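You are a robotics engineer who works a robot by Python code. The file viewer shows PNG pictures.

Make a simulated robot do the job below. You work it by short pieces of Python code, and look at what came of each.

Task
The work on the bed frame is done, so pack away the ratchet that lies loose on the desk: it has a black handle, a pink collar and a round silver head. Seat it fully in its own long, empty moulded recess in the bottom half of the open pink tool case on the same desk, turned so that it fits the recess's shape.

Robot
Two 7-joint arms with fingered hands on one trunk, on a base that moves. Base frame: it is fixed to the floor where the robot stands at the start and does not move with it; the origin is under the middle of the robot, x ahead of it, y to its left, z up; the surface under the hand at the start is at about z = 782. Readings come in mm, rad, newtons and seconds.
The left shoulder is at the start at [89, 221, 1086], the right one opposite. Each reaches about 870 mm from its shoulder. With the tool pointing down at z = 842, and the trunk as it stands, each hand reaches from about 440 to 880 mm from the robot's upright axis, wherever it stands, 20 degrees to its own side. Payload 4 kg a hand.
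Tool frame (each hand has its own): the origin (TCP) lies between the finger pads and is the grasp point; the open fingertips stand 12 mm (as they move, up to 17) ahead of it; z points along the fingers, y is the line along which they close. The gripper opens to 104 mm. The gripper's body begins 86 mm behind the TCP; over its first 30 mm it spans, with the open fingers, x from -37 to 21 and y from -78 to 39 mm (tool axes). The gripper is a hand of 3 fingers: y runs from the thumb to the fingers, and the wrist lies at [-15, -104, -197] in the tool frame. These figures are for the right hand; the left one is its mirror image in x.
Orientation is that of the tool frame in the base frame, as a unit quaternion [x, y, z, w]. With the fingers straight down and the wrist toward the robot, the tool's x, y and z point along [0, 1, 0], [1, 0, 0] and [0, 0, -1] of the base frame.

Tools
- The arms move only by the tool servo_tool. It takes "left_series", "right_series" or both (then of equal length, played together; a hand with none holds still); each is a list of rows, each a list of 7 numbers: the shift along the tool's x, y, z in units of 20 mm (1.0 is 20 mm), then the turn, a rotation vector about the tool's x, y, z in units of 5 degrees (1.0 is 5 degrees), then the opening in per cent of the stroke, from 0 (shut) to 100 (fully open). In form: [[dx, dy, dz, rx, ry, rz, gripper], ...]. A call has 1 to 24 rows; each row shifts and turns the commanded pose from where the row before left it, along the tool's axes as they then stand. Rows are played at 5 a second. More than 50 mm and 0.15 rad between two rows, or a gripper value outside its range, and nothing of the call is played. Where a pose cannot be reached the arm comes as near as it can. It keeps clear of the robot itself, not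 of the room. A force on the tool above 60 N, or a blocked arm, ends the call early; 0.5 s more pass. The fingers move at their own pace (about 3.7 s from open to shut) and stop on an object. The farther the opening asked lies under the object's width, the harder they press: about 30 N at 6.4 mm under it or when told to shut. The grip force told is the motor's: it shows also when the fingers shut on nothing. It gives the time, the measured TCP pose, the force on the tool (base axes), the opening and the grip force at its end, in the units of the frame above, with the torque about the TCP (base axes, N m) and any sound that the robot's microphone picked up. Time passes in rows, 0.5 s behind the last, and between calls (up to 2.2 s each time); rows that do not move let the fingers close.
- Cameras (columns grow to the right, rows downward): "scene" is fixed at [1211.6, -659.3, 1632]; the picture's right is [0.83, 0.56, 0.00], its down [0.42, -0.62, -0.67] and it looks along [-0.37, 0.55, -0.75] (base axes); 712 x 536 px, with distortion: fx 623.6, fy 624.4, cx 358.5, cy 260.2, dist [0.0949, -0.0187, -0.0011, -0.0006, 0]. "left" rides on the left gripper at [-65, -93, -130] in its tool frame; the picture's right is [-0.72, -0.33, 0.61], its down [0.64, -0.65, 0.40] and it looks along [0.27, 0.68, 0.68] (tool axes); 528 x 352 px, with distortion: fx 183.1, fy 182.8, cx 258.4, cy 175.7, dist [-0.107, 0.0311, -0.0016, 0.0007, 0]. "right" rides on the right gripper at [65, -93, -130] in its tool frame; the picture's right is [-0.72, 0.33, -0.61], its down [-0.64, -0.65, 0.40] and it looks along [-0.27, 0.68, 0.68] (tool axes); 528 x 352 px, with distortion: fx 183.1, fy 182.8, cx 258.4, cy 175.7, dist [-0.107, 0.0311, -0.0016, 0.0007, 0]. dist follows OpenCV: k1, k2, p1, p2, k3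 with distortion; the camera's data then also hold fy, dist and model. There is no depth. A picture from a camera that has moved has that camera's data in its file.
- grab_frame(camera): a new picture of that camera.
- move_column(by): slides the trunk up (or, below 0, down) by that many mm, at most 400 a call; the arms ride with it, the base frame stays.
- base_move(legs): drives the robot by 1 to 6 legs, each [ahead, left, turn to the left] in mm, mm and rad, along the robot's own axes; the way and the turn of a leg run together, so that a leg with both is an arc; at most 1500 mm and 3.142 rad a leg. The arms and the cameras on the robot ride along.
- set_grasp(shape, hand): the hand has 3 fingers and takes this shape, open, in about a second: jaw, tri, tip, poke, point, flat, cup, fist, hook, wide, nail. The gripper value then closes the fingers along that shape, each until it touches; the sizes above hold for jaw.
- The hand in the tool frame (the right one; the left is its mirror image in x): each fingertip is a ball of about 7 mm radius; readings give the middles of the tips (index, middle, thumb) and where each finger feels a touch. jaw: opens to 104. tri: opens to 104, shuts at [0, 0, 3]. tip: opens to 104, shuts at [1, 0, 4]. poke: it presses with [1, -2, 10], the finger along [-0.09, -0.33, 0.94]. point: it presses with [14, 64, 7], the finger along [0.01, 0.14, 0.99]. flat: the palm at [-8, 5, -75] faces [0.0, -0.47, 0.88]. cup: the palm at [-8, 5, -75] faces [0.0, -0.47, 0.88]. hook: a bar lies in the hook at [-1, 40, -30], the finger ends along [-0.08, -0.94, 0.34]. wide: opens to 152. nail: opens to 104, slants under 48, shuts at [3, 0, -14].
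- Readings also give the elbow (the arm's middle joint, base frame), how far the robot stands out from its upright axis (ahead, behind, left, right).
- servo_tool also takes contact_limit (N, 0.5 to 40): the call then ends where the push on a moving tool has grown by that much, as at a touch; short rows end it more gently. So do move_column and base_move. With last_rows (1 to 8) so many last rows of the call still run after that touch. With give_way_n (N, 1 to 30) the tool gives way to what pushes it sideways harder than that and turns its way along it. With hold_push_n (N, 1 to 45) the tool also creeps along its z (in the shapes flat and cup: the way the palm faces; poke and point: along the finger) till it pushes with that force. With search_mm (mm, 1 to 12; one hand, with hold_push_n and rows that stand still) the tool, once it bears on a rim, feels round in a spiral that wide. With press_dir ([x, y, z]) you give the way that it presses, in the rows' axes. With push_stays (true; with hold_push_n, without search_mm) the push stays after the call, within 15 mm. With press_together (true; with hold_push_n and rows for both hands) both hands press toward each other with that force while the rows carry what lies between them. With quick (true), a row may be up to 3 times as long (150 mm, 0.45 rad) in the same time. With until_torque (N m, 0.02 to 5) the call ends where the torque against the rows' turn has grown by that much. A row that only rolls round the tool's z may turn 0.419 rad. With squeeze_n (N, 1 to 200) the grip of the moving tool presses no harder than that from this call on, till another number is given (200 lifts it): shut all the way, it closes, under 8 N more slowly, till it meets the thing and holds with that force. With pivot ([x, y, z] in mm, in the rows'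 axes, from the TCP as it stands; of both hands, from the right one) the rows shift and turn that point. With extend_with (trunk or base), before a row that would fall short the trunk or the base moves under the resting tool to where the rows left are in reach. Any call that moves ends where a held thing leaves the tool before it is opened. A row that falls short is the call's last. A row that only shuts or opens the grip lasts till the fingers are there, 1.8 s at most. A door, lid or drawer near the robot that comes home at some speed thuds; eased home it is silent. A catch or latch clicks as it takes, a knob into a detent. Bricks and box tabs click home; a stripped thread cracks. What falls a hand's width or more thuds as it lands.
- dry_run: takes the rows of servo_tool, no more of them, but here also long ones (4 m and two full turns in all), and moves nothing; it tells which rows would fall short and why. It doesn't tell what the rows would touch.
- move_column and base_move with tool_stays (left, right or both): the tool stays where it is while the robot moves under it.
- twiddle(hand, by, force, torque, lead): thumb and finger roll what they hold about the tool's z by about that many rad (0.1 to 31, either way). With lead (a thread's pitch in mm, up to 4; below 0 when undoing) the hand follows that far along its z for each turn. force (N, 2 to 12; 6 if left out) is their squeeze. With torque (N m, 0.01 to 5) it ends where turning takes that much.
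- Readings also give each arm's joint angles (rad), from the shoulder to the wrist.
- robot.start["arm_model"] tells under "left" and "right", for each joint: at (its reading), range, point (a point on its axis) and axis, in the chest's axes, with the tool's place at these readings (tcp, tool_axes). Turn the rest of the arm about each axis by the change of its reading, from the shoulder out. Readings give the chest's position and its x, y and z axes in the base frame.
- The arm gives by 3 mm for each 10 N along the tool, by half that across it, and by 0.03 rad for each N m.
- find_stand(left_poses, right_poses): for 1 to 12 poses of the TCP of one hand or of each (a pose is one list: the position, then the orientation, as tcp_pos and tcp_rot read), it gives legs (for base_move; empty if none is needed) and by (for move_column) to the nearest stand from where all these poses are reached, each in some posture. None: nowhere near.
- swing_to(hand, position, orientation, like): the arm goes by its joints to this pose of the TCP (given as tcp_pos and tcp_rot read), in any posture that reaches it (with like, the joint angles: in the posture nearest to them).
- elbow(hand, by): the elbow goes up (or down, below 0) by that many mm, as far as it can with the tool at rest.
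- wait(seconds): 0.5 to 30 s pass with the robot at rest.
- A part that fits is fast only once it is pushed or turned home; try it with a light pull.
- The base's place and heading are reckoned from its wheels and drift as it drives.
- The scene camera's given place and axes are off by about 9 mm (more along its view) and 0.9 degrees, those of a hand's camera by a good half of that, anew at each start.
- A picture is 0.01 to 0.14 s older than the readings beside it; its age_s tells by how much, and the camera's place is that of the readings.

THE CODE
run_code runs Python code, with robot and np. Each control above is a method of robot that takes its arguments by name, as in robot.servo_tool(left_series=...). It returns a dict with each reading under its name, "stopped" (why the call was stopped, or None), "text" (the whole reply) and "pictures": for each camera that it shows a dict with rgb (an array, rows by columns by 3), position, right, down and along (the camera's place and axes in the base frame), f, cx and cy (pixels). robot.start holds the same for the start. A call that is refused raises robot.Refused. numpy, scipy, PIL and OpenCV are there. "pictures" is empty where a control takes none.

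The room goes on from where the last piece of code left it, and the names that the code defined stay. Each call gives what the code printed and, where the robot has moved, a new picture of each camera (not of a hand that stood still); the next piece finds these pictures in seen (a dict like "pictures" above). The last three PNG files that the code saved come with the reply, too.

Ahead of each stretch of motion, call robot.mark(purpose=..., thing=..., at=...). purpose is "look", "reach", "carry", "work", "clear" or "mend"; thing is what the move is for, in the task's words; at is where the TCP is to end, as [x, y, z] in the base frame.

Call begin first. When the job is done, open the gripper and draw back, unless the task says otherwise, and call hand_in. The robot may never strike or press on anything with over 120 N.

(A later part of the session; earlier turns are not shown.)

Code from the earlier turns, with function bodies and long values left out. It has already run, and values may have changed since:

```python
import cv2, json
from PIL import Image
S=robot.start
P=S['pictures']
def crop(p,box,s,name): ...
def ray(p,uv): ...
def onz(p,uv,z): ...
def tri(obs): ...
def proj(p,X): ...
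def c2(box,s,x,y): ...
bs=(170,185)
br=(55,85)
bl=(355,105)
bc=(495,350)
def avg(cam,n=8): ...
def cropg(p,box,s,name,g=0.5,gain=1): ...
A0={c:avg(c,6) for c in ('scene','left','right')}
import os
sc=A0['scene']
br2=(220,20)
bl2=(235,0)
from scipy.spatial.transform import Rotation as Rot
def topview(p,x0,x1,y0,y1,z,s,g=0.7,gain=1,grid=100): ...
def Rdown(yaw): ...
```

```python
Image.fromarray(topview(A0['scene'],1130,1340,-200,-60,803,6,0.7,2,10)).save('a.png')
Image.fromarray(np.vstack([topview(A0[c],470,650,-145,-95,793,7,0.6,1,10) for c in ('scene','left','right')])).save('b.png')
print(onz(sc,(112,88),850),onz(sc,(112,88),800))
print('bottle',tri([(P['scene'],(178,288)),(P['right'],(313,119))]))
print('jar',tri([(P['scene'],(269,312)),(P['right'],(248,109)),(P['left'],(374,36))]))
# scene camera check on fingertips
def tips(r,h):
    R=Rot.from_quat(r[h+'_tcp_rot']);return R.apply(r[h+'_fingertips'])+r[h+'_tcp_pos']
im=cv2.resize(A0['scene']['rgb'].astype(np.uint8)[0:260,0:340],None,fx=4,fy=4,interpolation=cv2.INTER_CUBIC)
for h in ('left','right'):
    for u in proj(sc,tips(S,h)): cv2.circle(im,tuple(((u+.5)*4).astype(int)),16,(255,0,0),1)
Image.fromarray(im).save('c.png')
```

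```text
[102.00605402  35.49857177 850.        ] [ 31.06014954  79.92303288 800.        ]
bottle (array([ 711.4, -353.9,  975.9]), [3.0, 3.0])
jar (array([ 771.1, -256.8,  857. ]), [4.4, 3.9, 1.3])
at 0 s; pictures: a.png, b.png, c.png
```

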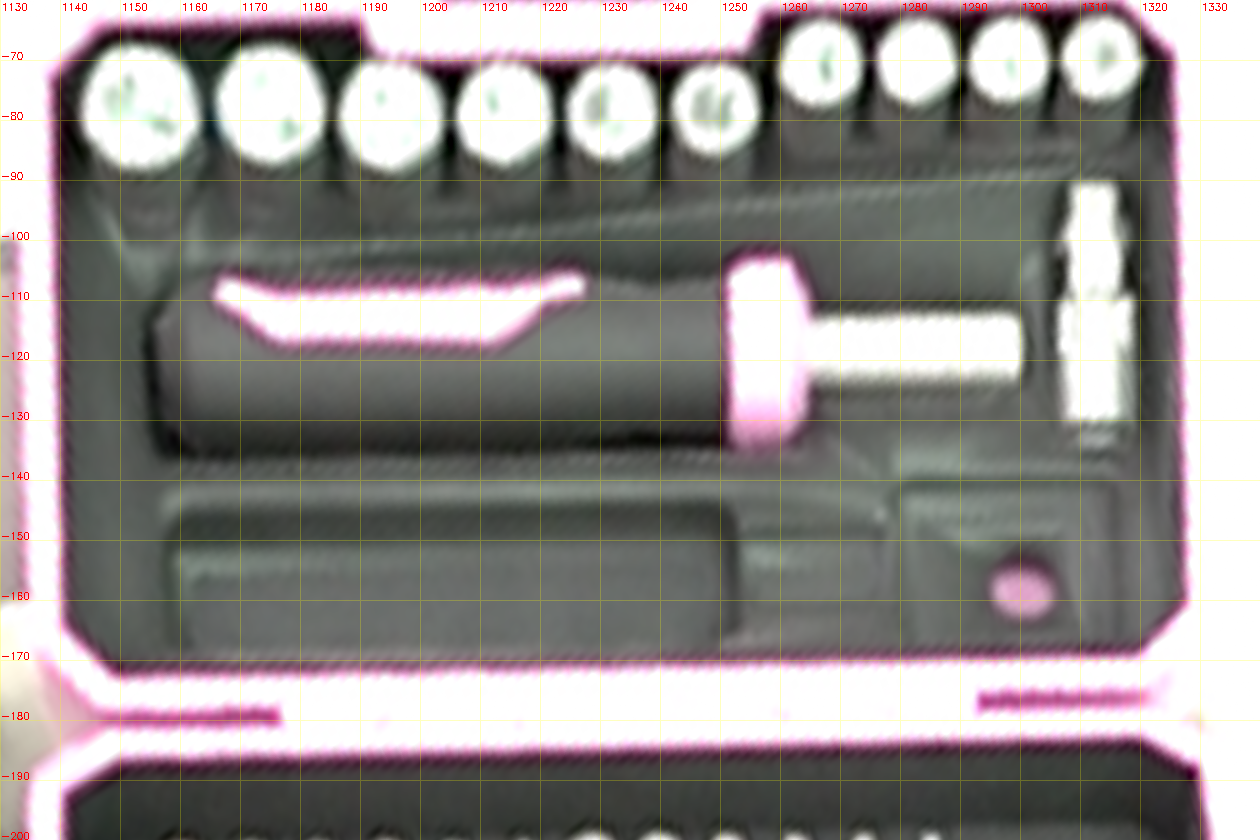

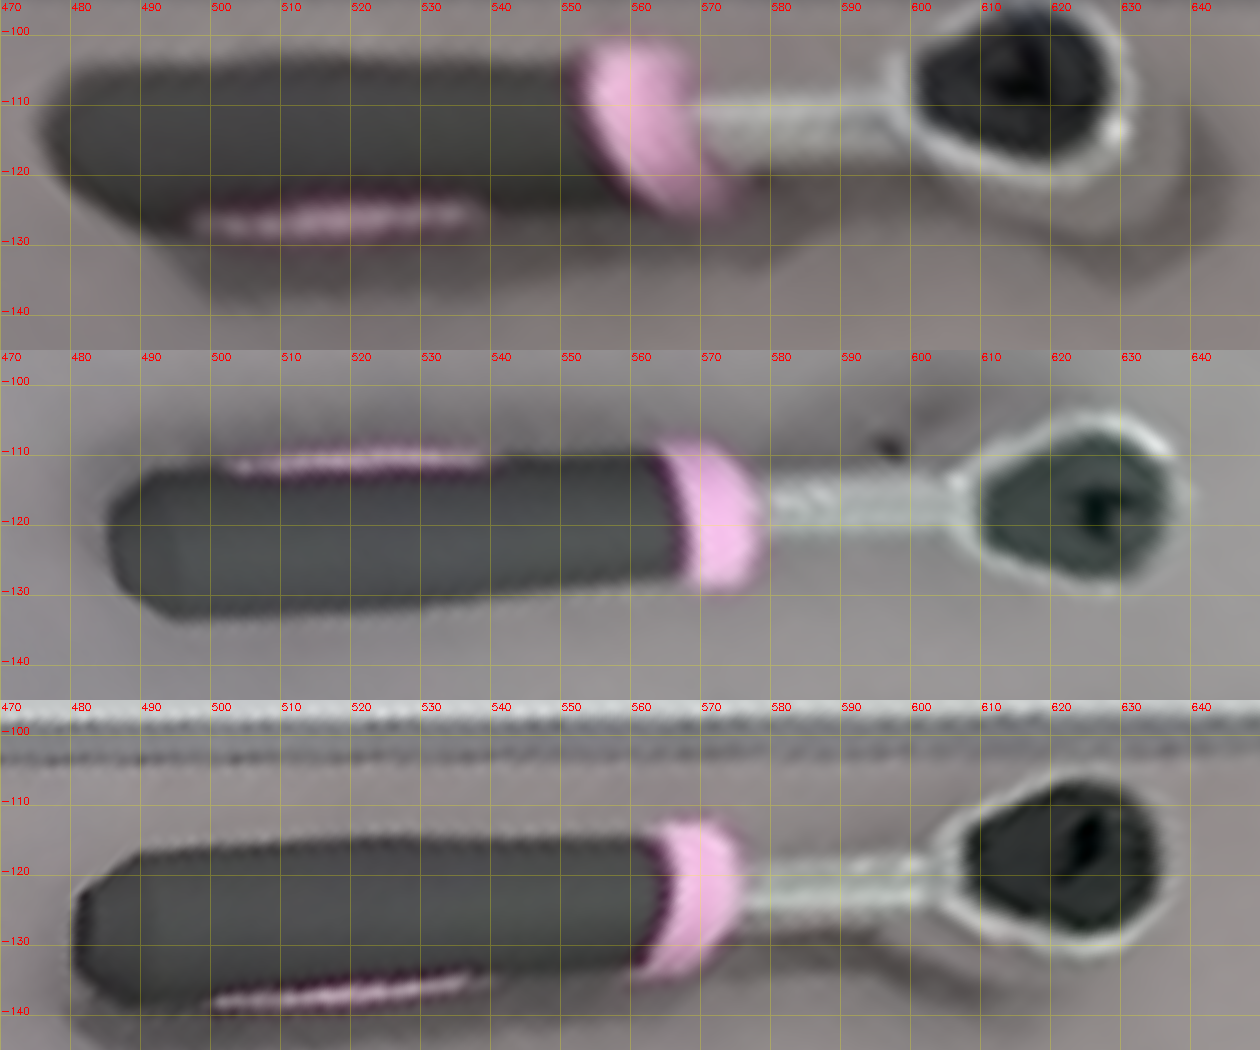

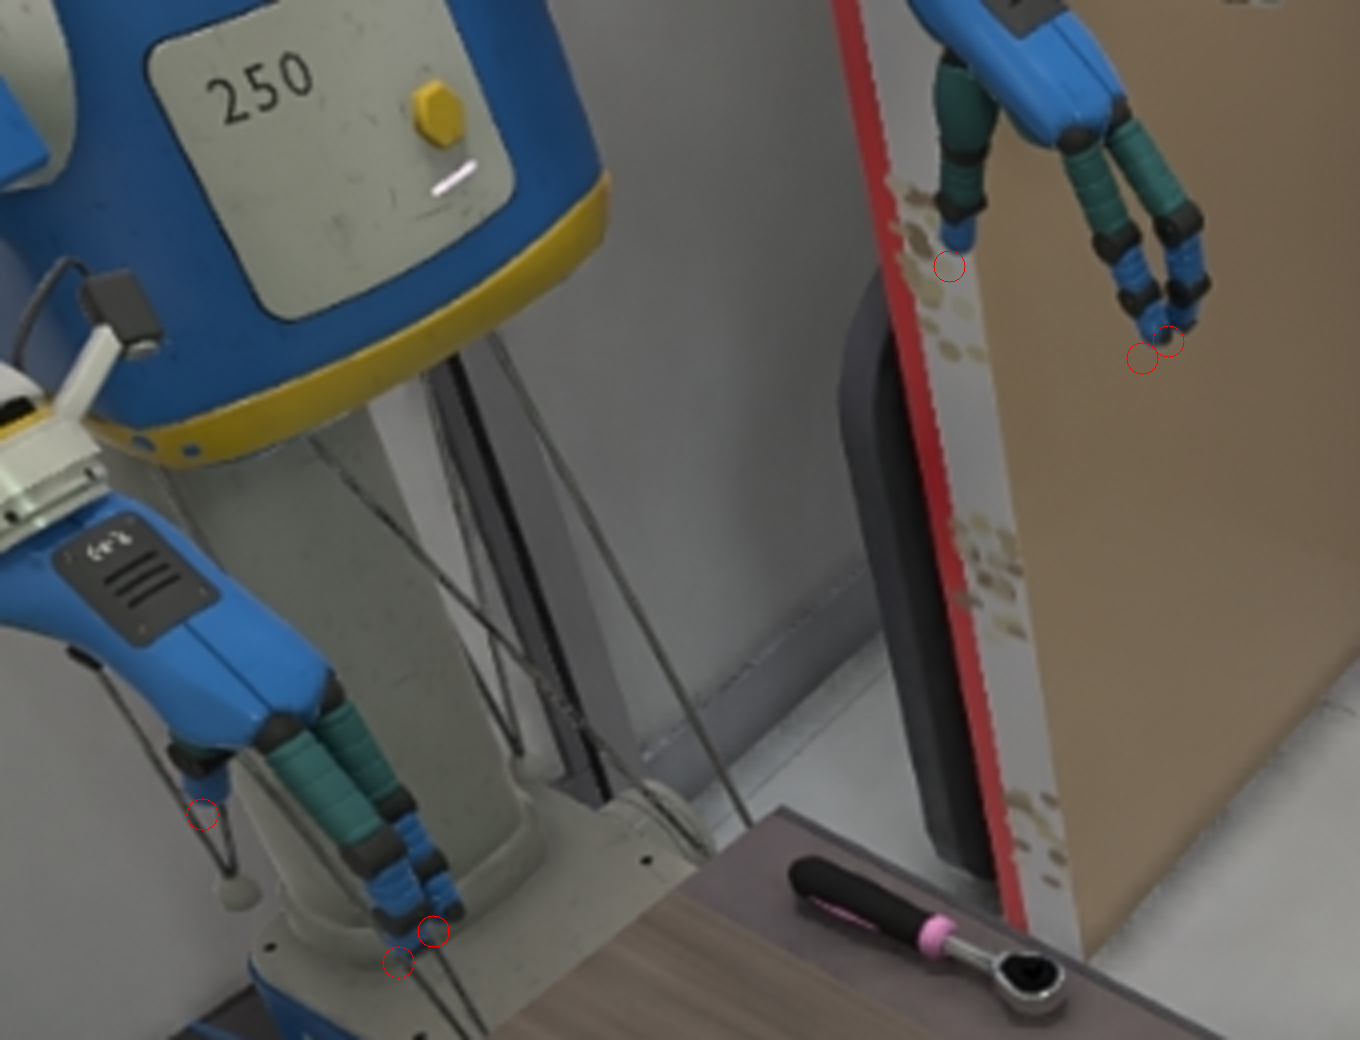

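```python
from scipy.spatial.transform import Slerp
from scipy.interpolate import CubicSpline
from scipy.optimize import least_squares
last=S
def pose(h,r=None):
    r=r or last; return np.array(r[h+'_tcp_pos'],float),Rot.from_quat(r[h+'_tcp_rot'])
def rows_from(p0,R0,poses,gs):
    out=[]
    for (p,R),g in zip(poses,gs):
        out.append([float(v) for v in list(R0.inv().apply(p-p0)/20)+list(np.degrees((R0.inv()*R).as_rotvec())/5)+[g]]); p0,R0=p,R
    return out
def ease(n):
    t=(np.arange(n)+.5)/n; v=np.minimum(1,np.minimum(t,1-t)/.25+.15); return np.cumsum(v)/v.sum()
def path(h,p1,R1,g,n,via=None,start=None):
    p0,R0=start or pose(h); p1=np.array(p1,float); R1=R1 if R1 is not None else R0
    s=np.clip(ease(n),0,1); sl=Slerp([0,1],Rot.concatenate([R0,R1]))
    c=(p0+p1)/2 if via is None else np.array(via,float)
    return rows_from(p0,R0,[((1-t)**2*p0+2*t*(1-t)*c+t*t*p1,sl(t)) for t in s],[g]*n)
def show(r,hs=('right',)):
    print('t',r.get('clock'),'stopped',r['stopped'],'base',r.get('robot x, y, heading'),'out',r.get('stands out'))
    for h in hs:
        print({k[len(h)+1:]:v for k,v in r.items() if k.startswith(h+'_')})
    for k in r:
        if 'sound' in k or 'heard' in k: print(k,r[k])
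def go(**kw):
    global last
    last=robot.servo_tool(**kw); show(last,[h for h in('left','right') if h+'_series' in kw]); return last
AM=S['arm_model']
def fk(h,q):
    m=AM[h]; R=np.eye(3); t=np.zeros(3); pts=[]
    for i in range(7):
        p=np.array(m['point'][i]); pts.append(R@p+t)
        Ri=Rot.from_rotvec(np.array(m['axis'][i])*(q[i]-m['at'][i])).as_matrix()
        t=R@(p-Ri@p)+t; R=R@Ri
    return R@np.array(m['tcp'])+t, R@np.array(m['tool_axes']).T, np.array(pts)
def ik(h,p,R,base=(2.7,-1.1,0),cz=1072.4,q0=None,w=1.):
    Rb=Rot.from_euler('z',base[2]); o=np.array([base[0],base[1],cz]); pc=Rb.inv().apply(np.array(p)-o); Rc=(Rb.inv()*R).as_matrix()
    rg=np.array(AM[h]['range']); q0=np.clip(np.array(q0 if q0 is not None else last[h+'_joint angles']),rg[:,0]+.02,rg[:,1]-.02)
    def f(q):
        a,b,_=fk(h,q); return np.r_[a-pc,300*Rot.from_matrix(b@Rc.T).as_rotvec(),w*(q-q0)]
    s=least_squares(f,q0,bounds=(rg[:,0]+.01,rg[:,1]-.01)); pts=Rb.apply(fk(h,s.x)[2])+o
    return s.x.round(2),round(float(np.linalg.norm(s.fun[:6])),1),pts[3].round(0)
R93=Rdown(np.radians(93))
print(ik('right',[515,-123,796],R93))
rows=path('right',[515,-123,850],R93,48,14,via=[500,-180,950])
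print(robot.dry_run(right_series=rows+[[0,0,2.7,0,0,0,48]])['text'])
```

```text
(array([ 0.7 ,  0.82, -0.59,  1.73,  1.58, -1.39, -0.86]), 0.0, array([ 288., -421.,  929.]))
every row is in reach
right fingertips at the last pose, as now bent (base frame): [[505.0, -64.0, 794.0], [522.0, -63.0, 793.0], [517.0, -181.0, 795.0]]
at 0 s; pictures: scene
```

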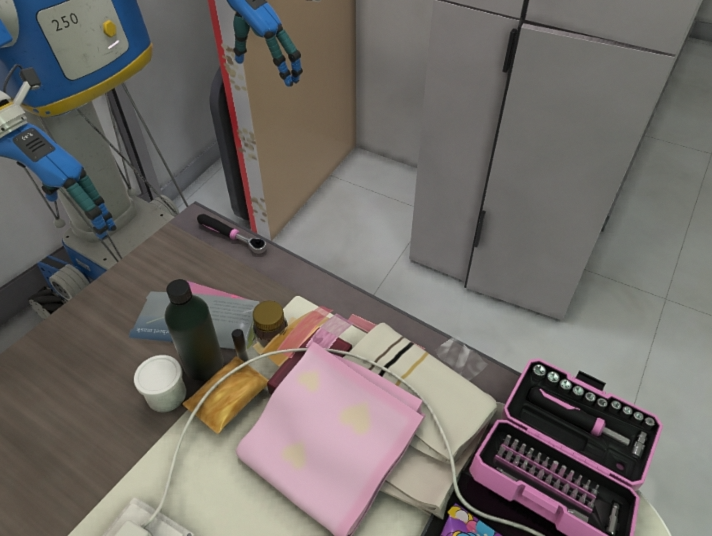

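```python
robot.mark(purpose='reach',thing='ratchet',at=[515,-123,796])
rows=path('right',[515,-123,835],R93,48,15,via=[503,-165,930])
r1=go(right_series=rows)
A1={c:avg(c,3) for c in ('scene','left','right')}
cropg(A1['right'],(0,0,528,352),3,'a.png',0.7)
```

```text
t 4.2 stopped None base [2.2, -0.1, -0.001] out [588.0, 304.0, 440.0, 515.0]
{'tcp_pos': [513.7, -121.7, 837.5], 'tcp_rot': [-0.027, 1.0, -0.001, 0.0], 'contact_force': [0.2, 0.1, -0.7], 'torque': [0.04, 0.03, 0.02], 'finger_gap': 49.2, 'gripper_force': 0.0, 'shape': 'jaw', 'fingertips': [[6.6, 32.2, 3.6], [-10.9, 31.7, 2.9], [0.1, -32.9, 3.4]], 'joint angles': [0.806, 0.908, -0.644, 1.784, 1.677, -1.365, -0.791], 'elbow': [298.2, -432.5, 966.7]}
at 4 s; pictures: scene, right, a.png
```

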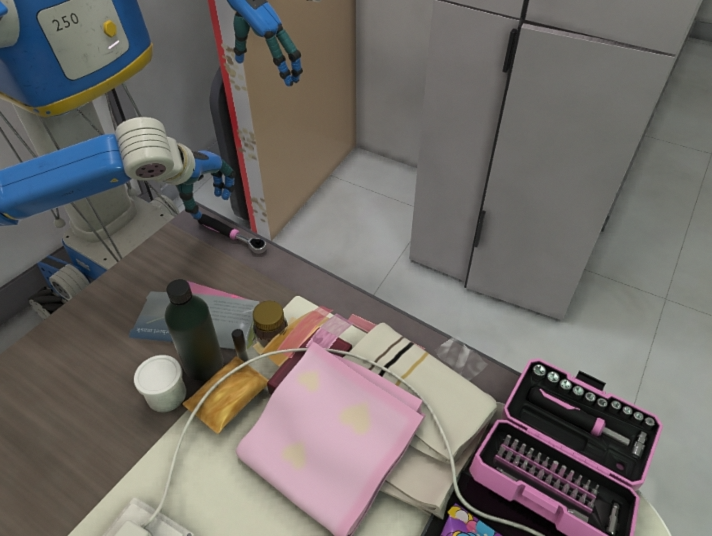

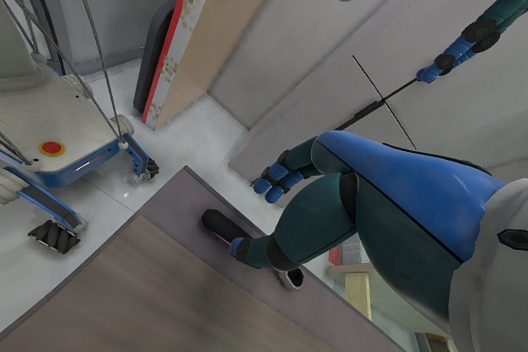

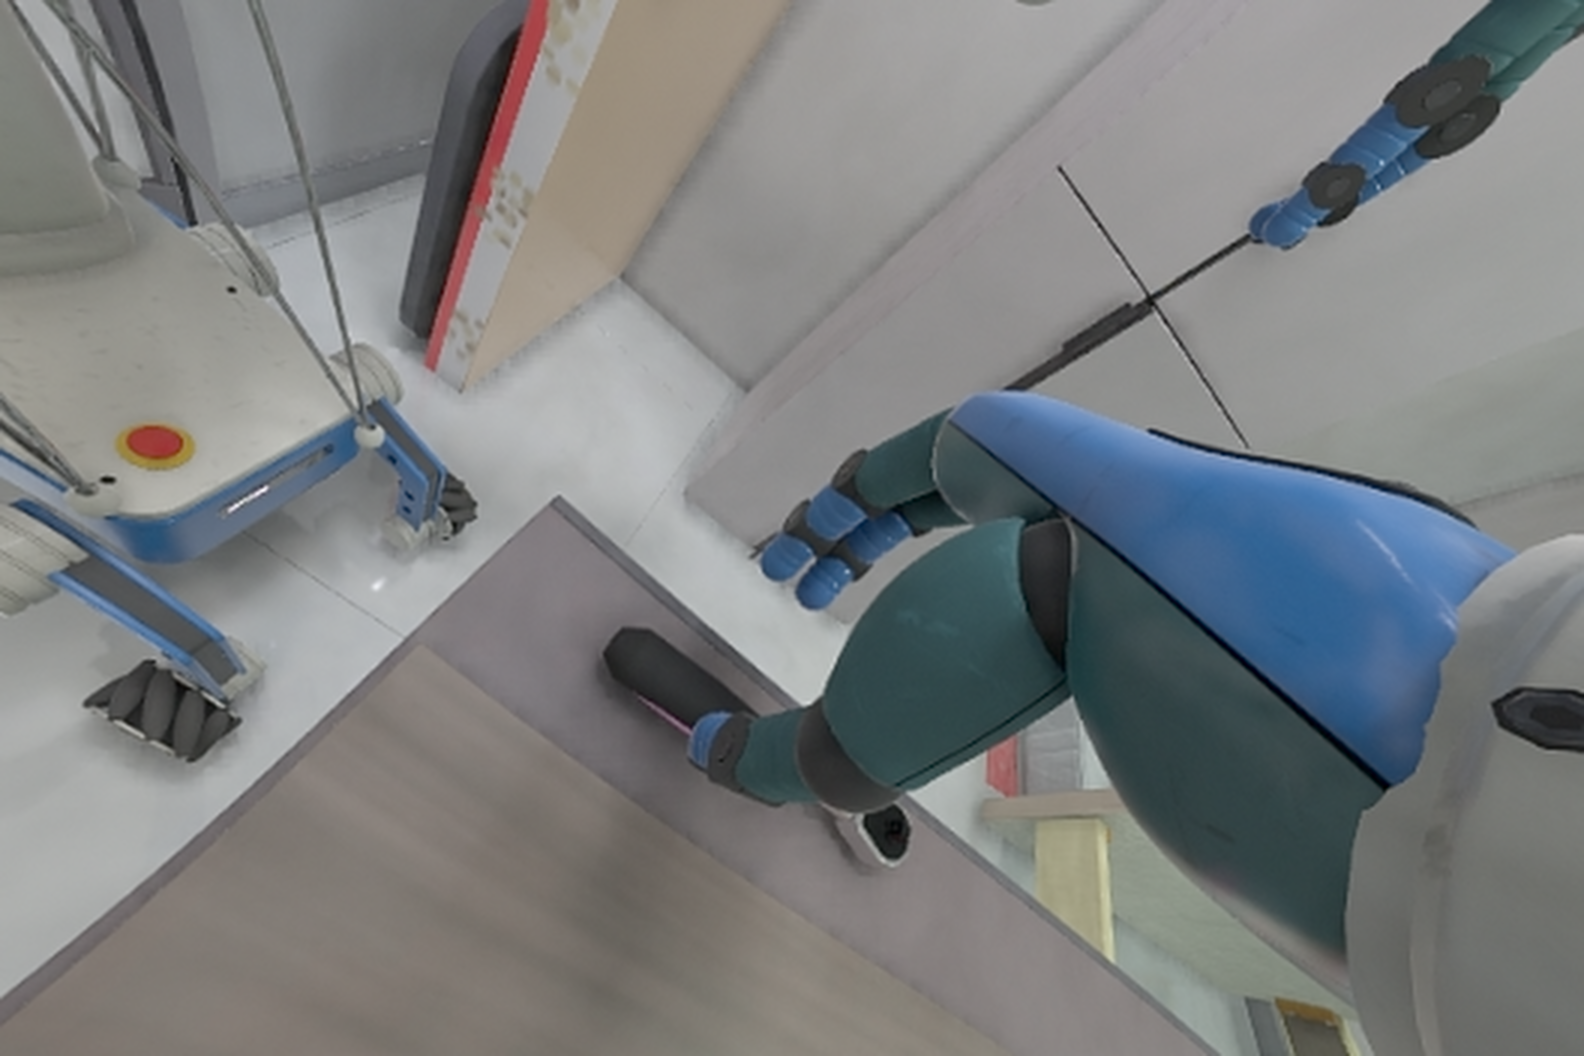

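```python
def refresh():
    global last
    r=robot.grab_frame(camera='scene')
    if 'right_tcp_pos' in r: last=r
    return r
s1=refresh(); show(s1,('right','left'))
def mark_img(p,box,s,pts,g=0.7,gain=1,rad=7):
    a=np.clip(gain*(p['rgb']/255.)**g,0,1).astype(np.float32)[box[1]:box[3],box[0]:box[2]]
    im=(np.clip(cv2.resize(a,None,fx=s,fy=s,interpolation=cv2.INTER_CUBIC),0,1)*255).astype(np.uint8).copy()
    for X in pts:
        d=X-p['position']; d/=np.linalg.norm(d); a1=np.cross(d,[0.1,0.2,1]);a1/=np.linalg.norm(a1);a2=np.cross(d,a1)
        t=np.linspace(0,2*np.pi,30)[:,None]; u=(proj(p,X+rad*(np.cos(t)*a1+np.sin(t)*a2))-box[:2]+.5)*s
        cv2.polylines(im,[u.astype(np.int32)],True,(255,0,0),1)
    return im
T=np.vstack([tips(s1,'right'),tips(s1,'left')])
Image.fromarray(mark_img(A1['right'],(170,150,320,300),7,T)).save('a.png')
Image.fromarray(mark_img(A1['left'],(200,80,528,300),4,T)).save('b.png')
Image.fromarray(np.vstack([topview(A1[c],420,650,-150,-70,792,5,0.6,1,10) for c in ('left','right')]+[topview(A0['right'],420,650,-150,-70,792,5,0.6,1,10)])).save('c.png')
```

```text
t None stopped None base None out None
{}
{}
Traceback (most recent call last):
  File "code9", line 16, in <module>
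    T=np.vstack([tips(s1,'right'),tips(s1,'left')])
                 ~~~~^^^^^^^^^^^^
  File "code6", line 9, in tips
    R=Rot.from_quat(r[h+'_tcp_rot']);return R.apply(r[h+'_fingertips'])+r[h+'_tcp_pos']
                    ~^^^^^^^^^^^^^^
KeyError: 'right_tcp_rot'
at 4 s; pictures: none, as the robot has not moved
```

```python
print(s1['text']); print(r1['text']); print(r1['pictures'].keys())
def camR(p): return np.stack([p['right'],p['down'],p['along']],1)
CAM={}
for h in ('left','right'):
    p,R=pose(h,S); CAM[h]=(R.inv().apply(P[h]['position']-p),R.inv()*Rot.from_matrix(camR(P[h]))); print(CAM[h][0],CAM[h][1].as_matrix().round(3))
def tcp_from_cam(h,pic):
    R=Rot.from_matrix(camR(pic))*CAM[h][1].inv(); return pic['position']-R.apply(CAM[h][0]),R
p,R=tcp_from_cam('right',A1['right']); print(p,R.as_quat())
pl,Rl=tcp_from_cam('left',A1['left']); print(pl,Rl.as_quat())
T=np.vstack([R.apply(r1['right_fingertips'])+p,Rl.apply(r1['left_fingertips'])+pl])
Image.fromarray(mark_img(A1['right'],(170,150,320,300),7,T)).save('a.png')
Image.fromarray(mark_img(A1['left'],(200,80,528,300),4,T)).save('b.png')
Image.fromarray(np.vstack([topview(A1[c],420,650,-150,-70,792,5,0.6,1,10) for c in ('left','right')]+[topview(A0['right'],420,650,-150,-70,792,5,0.6,1,10)])).save('c.png')
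```

```text
taken
clock: 4.2
left_tcp_pos: [503.5, 80.6, 1002.4]
left_tcp_rot: [0.707, 0.707, 0.0, -0.001]
left_contact_force: [-0.2, -0.7, 0.7]
left_torque: [0.02, -0.02, 0.03]
left_finger_gap: 103.7
left_gripper_force: 0.1
left_shape: jaw
left_fingertips: [[-6.4, 58.4, 3.0], [11.3, 59.1, 3.3], [-0.1, -58.8, 1.7]]
left_joint angles: [1.159, 0.738, -0.592, 2.171, 0.949, -2.016, 1.223]
left_elbow: [372.0, 364.8, 1028.4]
right_tcp_pos: [513.7, -121.7, 837.5]
right_tcp_rot: [-0.027, 1.0, -0.001, 0.0]
right_contact_force: [0.2, 0.1, -0.7]
right_torque: [0.04, 0.03, 0.02]
right_finger_gap: 49.2
right_gripper_force: 0.0
right_shape: jaw
right_fingertips: [[6.6, 32.2, 3.6], [-10.9, 31.7, 2.9], [0.1, -32.9, 3.4]]
right_joint angles: [0.806, 0.908, -0.644, 1.784, 1.677, -1.365, -0.791]
right_elbow: [298.2, -432.5, 966.7]
right joints allow a turn about the tool's z of: [3.316, -2.443]
trunk travel left (down, up): [-489.0, 451.0]
robot x, y, heading: [2.2, -0.1, -0.001]
stands out: [588.0, 304.0, 440.0, 515.0]
chest position: [2.0, -0.7, 1073.2]
chest axes: [[1.0, 0.0, -0.0027], [0.0, 1.0, 0.0005], [0.0027, -0.0005, 1.0]]
dict_keys([])
[ -67.41756429  -92.98243571 -128.96409839] [[-0.719  0.641  0.27 ]
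 [-0.325 -0.653  0.684]
 [ 0.615  0.404  0.677]]
[  64.77696981  -91.49873282 -128.56214868] [[-0.721 -0.64  -0.267]
 [ 0.326 -0.653  0.684]
 [-0.612  0.405  0.679]]
[ 515.46008862 -124.65559993  838.64503847] [-0.02675844  0.99963962 -0.00117156  0.00180062]
[ 503.4689352    80.67005425 1002.44252363] [ 7.07095299e-01  7.07116571e-01 -1.69283278e-04 -1.53787044e-03]
at 4 s; pictures: a.png, b.png, c.png
```

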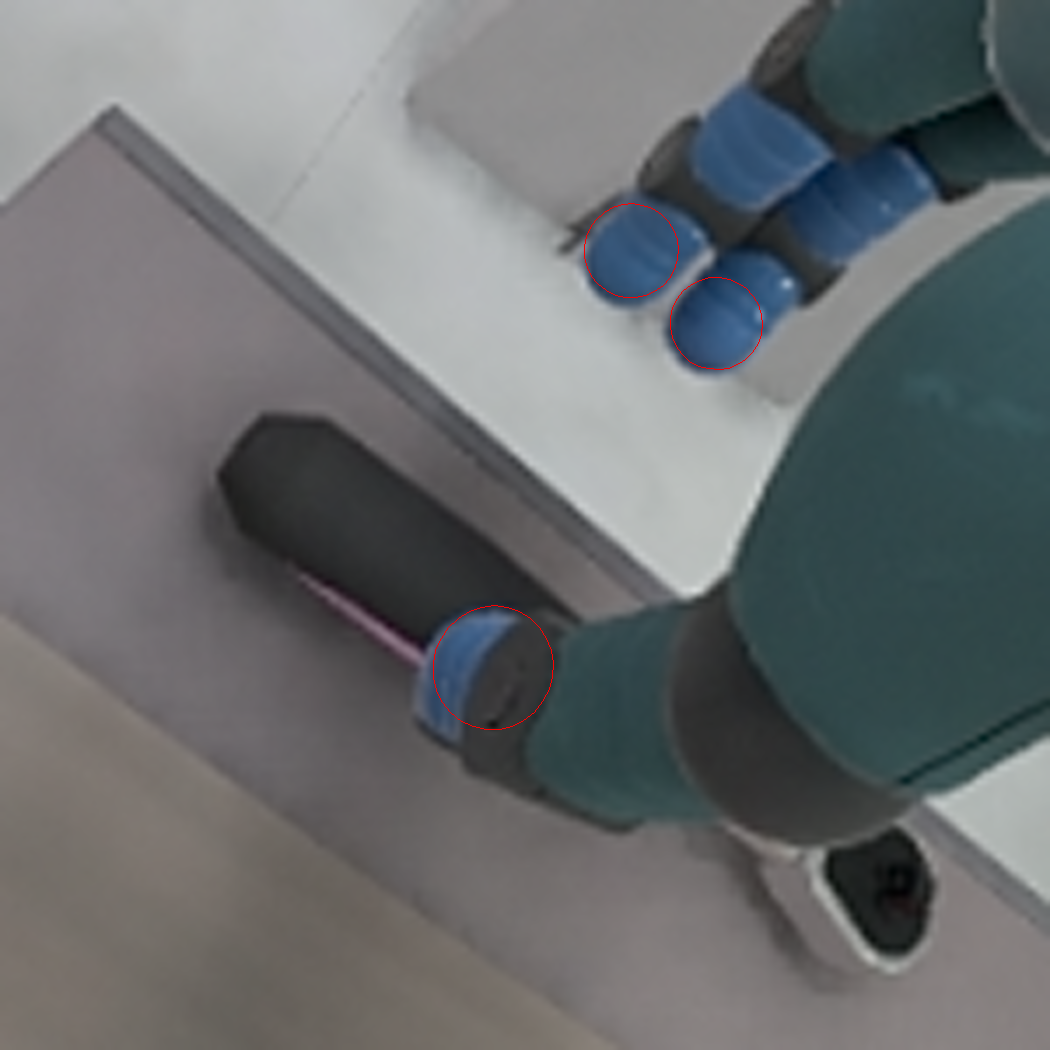

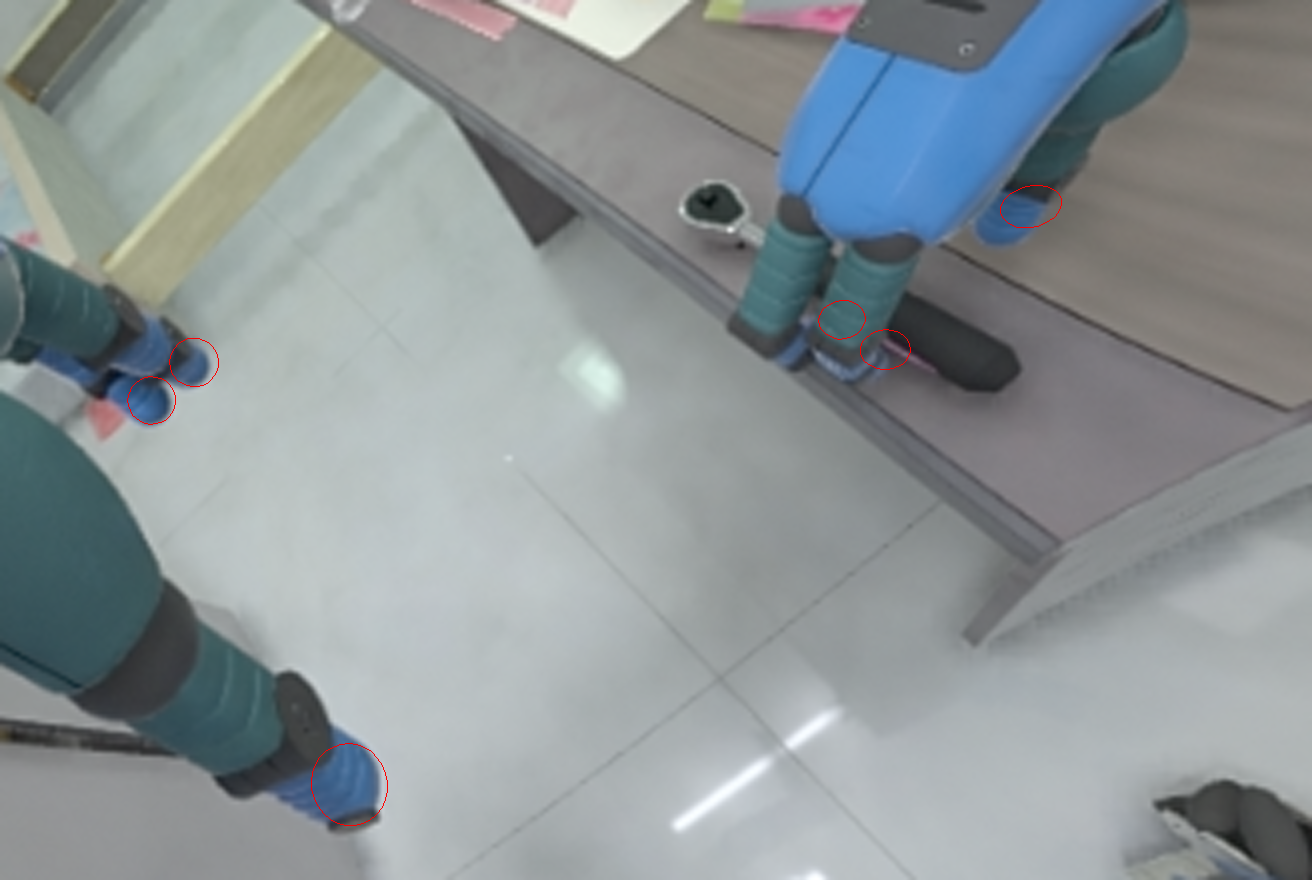

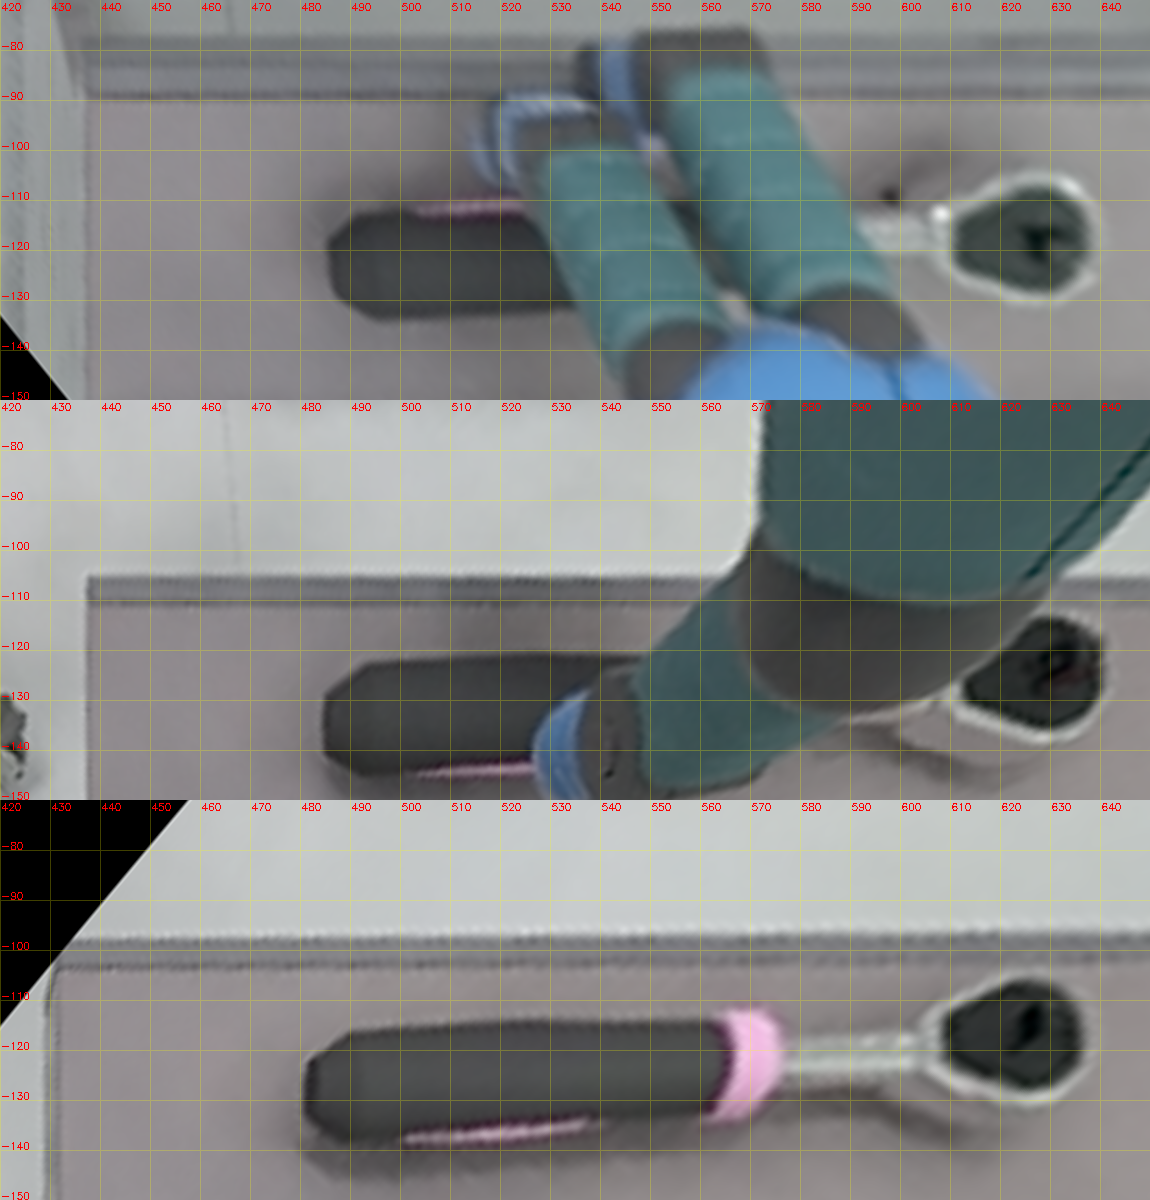

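```python
last=r1
V={'s':('scene',A0['scene']),'l0':('left',A1['left']),'r0':('right',A0['right']),'r1':('right',A1['right'])}
TC={'l0':pose('left',r1),'r0':pose('right',S),'r1':pose('right',r1)}
b7=(170,150);b4=(200,80);Z=(0,0)
OB={
'corner':{'s':c2(bs,8,203,128),'r1':c2(b7,7,115,103),'l0':c2(b4,4,1058,553)},
'face':{'s':c2(bs,8,698,465),'r0':c2(br,8,706,193),'l0':c2(bl,8,190,210),'r1':c2(b7,7,880,890)},
'butt':{'r0':c2(br,8,140,577),'l0':c2(bl,8,785,560),'r1':c2(b7,7,245,452)},
'collar':{'s':c2(bs,8,513,394),'r0':c2(br,8,530,326),'l0':c2(bl,8,373,331)},
'cab1':{'s':(410,260),'r1':c2(b7,7,408,100)},
'cab2':{'s':(563,319),'r0':(64,69)},
'boardfar':{'s':(356,147),'r1':c2(Z,3,620,278)},
'door':{'s':c2(Z,2,1044,42),'r1':c2(Z,3,1152,298)},
'bottle':{'s':(178,288),'r0':(313,119)},
'jar':{'s':(269,312),'r0':(248,109),'l0':(374,36)},
'lid':{'s':c2((450,340),5,135,595),'r0':c2(br2,10,735,555),'l0':c2(bl2,10,640,148)}}
for n,s,r,l in [('c1',(270,65),(228,212),(290,735)),('c2',(1150,495),(372,162),(155,648)),('c3',(1000,940),(556,358),(318,462)),('c4',(68,440),(450,445),(500,510))]:
    OB[n]={'s':c2(bc,7,*s),'r0':c2(br2,10,*r),'l0':c2(bl2,10,*l)}
ZP={'cab1':(0,5),'cab2':(0,8),'boardfar':(0,5),'corner':(782,4)}
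ft0=S['right_fingertips'];ft1=r1['right_fingertips'];fl=S['left_fingertips']
FT=[('l0',fl[2],'s',c2(Z,4,958,236)),('l0',fl[0],'s',c2(Z,4,1156,328)),('l0',fl[1],'s',c2(Z,4,1182,314)),
('r0',ft0[2],'s',c2(Z,4,209,790)),('r0',ft0[0],'s',c2(Z,4,445,908)),('r0',ft0[1],'s',c2(Z,4,408,937)),
('r1',ft1[0],'r1',c2(b7,7,630,256)),('r1',ft1[1],'r1',c2(b7,7,714,327)),('r1',ft1[2],'l0',c2(b4,4,1004,224)),
('l0',fl[0],'l0',c2(b4,4,187,364)),('l0',fl[1],'l0',c2(b4,4,146,402)),('l0',fl[2],'l0',c2(b4,4,343,784)),
('l0',fl[0],'r1',c2(Z,3,1284,227))]
def adj(p,m,e,c):
    R=camR(p); R2=R@Rot.from_rotvec(m[3:]).as_matrix(); o=p['position']+R@m[:3]
    E=Rot.from_rotvec(e[3:]).as_matrix(); o=c+E@(o-c)+e[:3]; R2=E@R2
    q=dict(p); q.update(position=o,right=R2[:,0],down=R2[:,1],along=R2[:,2]); return q
def BA(V,TC,OB,FT,ZP,sig={},verbose=True):
    cams=['scene','left','right']; ps=list(TC); ns=list(OB)
    X0=np.array([tri([(V[v][1],uv) for v,uv in OB[n].items()])[0] for n in ns])
    def un(x):
        M={c:x[6*i:6*i+6] for i,c in enumerate(cams)}; E={k:x[18+6*i:24+6*i] for i,k in enumerate(ps)}
        X=dict(zip(ns,x[18+6*len(ps):].reshape(-1,3)))
        C={v:adj(p,M[c],E.get(v,np.zeros(6)),TC[v][0] if v in TC else np.zeros(3)) for v,(c,p) in V.items()}
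        return M,E,X,C
    def f(x,lab=None):
        M,E,X,C=un(x); r=[]
        for n in ns:
            for v,uv in OB[n].items():
                r+=list((proj(C[v],X[n])[0]-uv)/.6)
                if lab is not None: lab.append((n,v,np.round(np.array(r[-2:])*.6,1).tolist()))
            if n in ZP: r.append((X[n][2]-ZP[n][0])/ZP[n][1])
        for k,t,v,uv in FT:
            w=TC[k][0]+E[k][:3]+Rot.from_rotvec(E[k][3:]).apply(TC[k][1].apply(t)); r+=list((proj(C[v],w)[0]-uv)/.6)
            if lab is not None: lab.append(('tip'+k,v,np.round(np.array(r[-2:])*.6,1).tolist()))
        for c in cams: r+=list(M[c]/([7]*3+[.011]*3 if c=='scene' else [3.5]*3+[.006]*3))
        for k in ps: r+=list(E[k]/sig.get(k,[2]*3+[.005]*3))
        return np.array(r)
    s=least_squares(f,np.r_[np.zeros(18+6*len(ps)),X0.ravel()],loss='soft_l1',f_scale=2,x_scale='jac')
    M,E,X,C=un(s.x); lab=[]; f(s.x,lab)
    if verbose:
        print([l for l in lab if np.abs(l[2]).max()>.8])
        for k,v in {**M,**E}.items(): print(k,v[:3].round(1),np.degrees(v[3:]).round(2))
        for k,v in X.items(): print(k,v.round(1))
    return M,E,X,C
M,E,X,C=BA(V,TC,OB,FT,ZP)
Image.fromarray(np.vstack([topview(C[c],460,650,-150,-100,792,6,0.6,1,10) for c in C])).save('c.png')
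```

```text
[('corner', 's', [-0.4, -1.2]), ('collar', 's', [1.3, -0.1]), ('cab2', 'r0', [-0.1, -1.0]), ('c1', 'r0', [-0.2, 1.7])]
scene [-2.9  2.6  3.9] [-0.34 -0.14 -0.2 ]
left [ 0.9  0.2 -0.3] [0.24 0.23 0.08]
right [ 0.1 -4.1  5.3] [-0.37 -0.17  0.16]
l0 [-0.1 -0.6  0.6] [-0.11 -0.   -0.01]
r0 [-0.  -1.3 -0.8] [0.1  0.1  0.01]
r1 [0.3 2.2 1.2] [-0.17 -0.07 -0.02]
corner [435.6 -92.1 780.5]
face [ 621.6 -121.7  795.3]
butt [ 485.  -128.3  791.5]
collar [ 569.9 -124.2  790.1]
cab1 [551.7 630.1  -1.1]
cab2 [1083.9  683.9   -1.2]
boardfar [  48.7 1034.1    0. ]
door [763.3 642.1 920.6]
bottle [ 712.8 -358.2  971.1]
jar [ 772.2 -262.4  854.5]
lid [1142.9 -297.1  866.2]
c1 [1137.6  -79.9  811. ]
c2 [1320.   -74.   808.6]
c3 [1323.1 -182.6  811.4]
c4 [1140.  -189.5  814.2]
at 4 s; pictures: c.png
```

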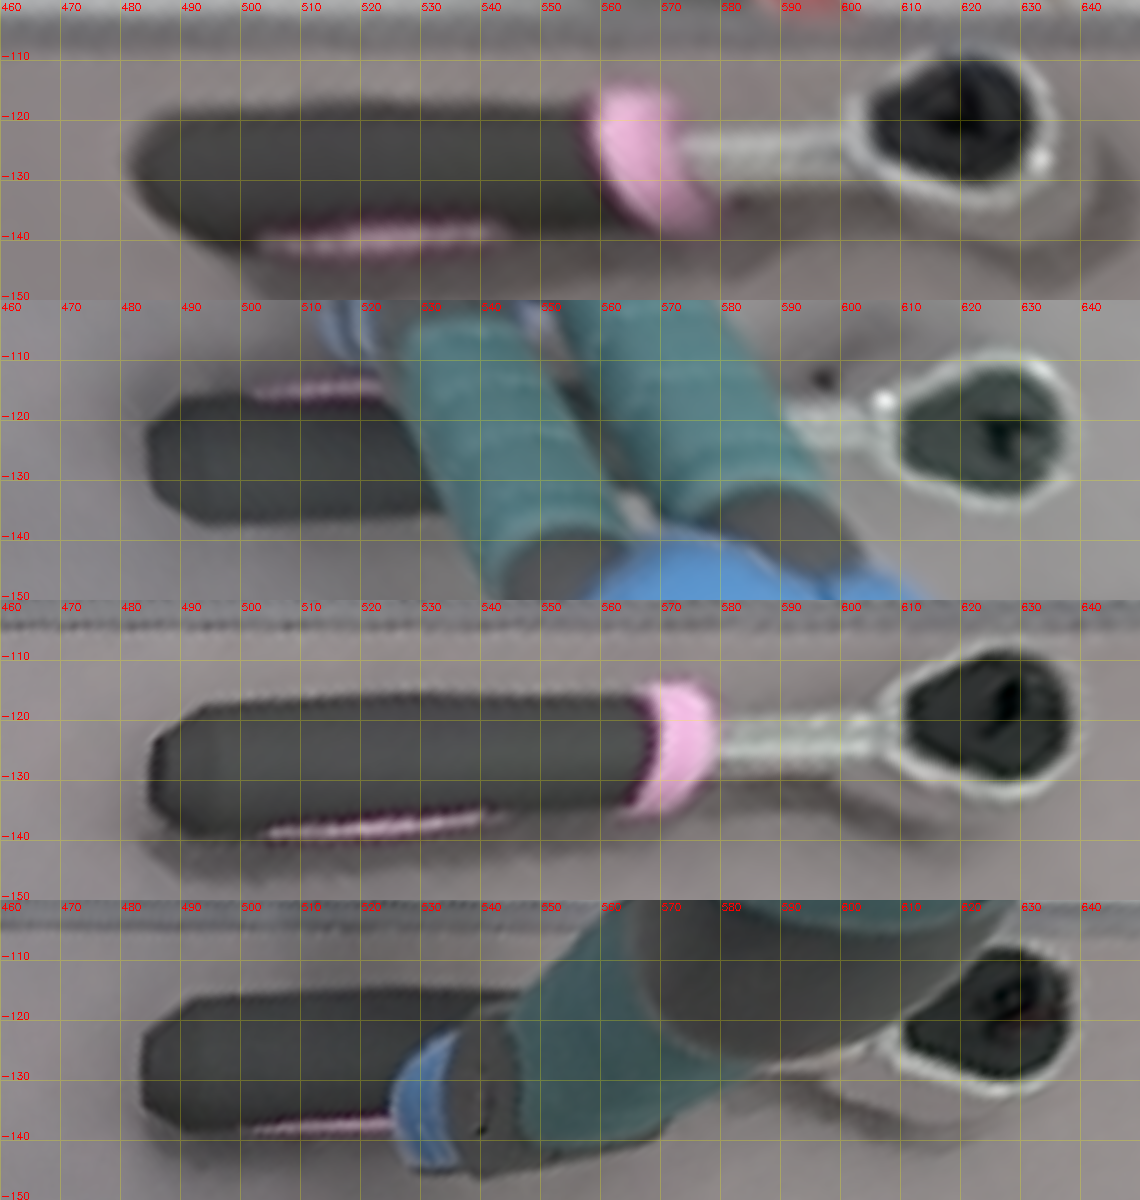

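```python
p,R=pose('right'); tgt=p+[1,-6.8,-44]
robot.mark(purpose='reach',thing='ratchet',at=[float(v) for v in tgt.round()])
r2=go(right_series=path('right',tgt,None,40,7),contact_limit=6)
def now(h,n=3):
    pic=avg(h,n); return adj(pic,M[h],np.zeros(6),np.zeros(3))
A2={c:now(c,2) for c in ('scene','left','right')}
print(tips(r2,'right'))
Image.fromarray(np.vstack([topview(A2[c],460,650,-165,-90,791,6,0.6,1,10) for c in A2])).save('c.png')
```

```text
t 6.5 stopped None base [2.2, -0.1, -0.001] out [589.0, 304.0, 440.0, 515.0]
{'tcp_pos': [515.5, -129.8, 792.7], 'tcp_rot': [-0.027, 1.0, -0.001, 0.0], 'contact_force': [-0.6, -0.4, 0.0], 'torque': [-0.04, -0.01, -0.01], 'finger_gap': 40.9, 'gripper_force': 0.0, 'shape': 'jaw', 'fingertips': [[6.2, 27.6, 3.0], [-9.9, 27.8, 4.2], [-0.5, -26.9, 3.0]], 'joint angles': [0.738, 0.89, -0.672, 1.747, 1.635, -1.318, -0.867], 'elbow': [285.9, -431.3, 946.4]}
[[ 507.81988209 -102.580818    789.64518082]
 [ 523.88569804 -101.51474224  788.44391474]
 [ 517.45097379 -156.63976997  789.75373977]]
at 7 s; pictures: scene, right, c.png
```

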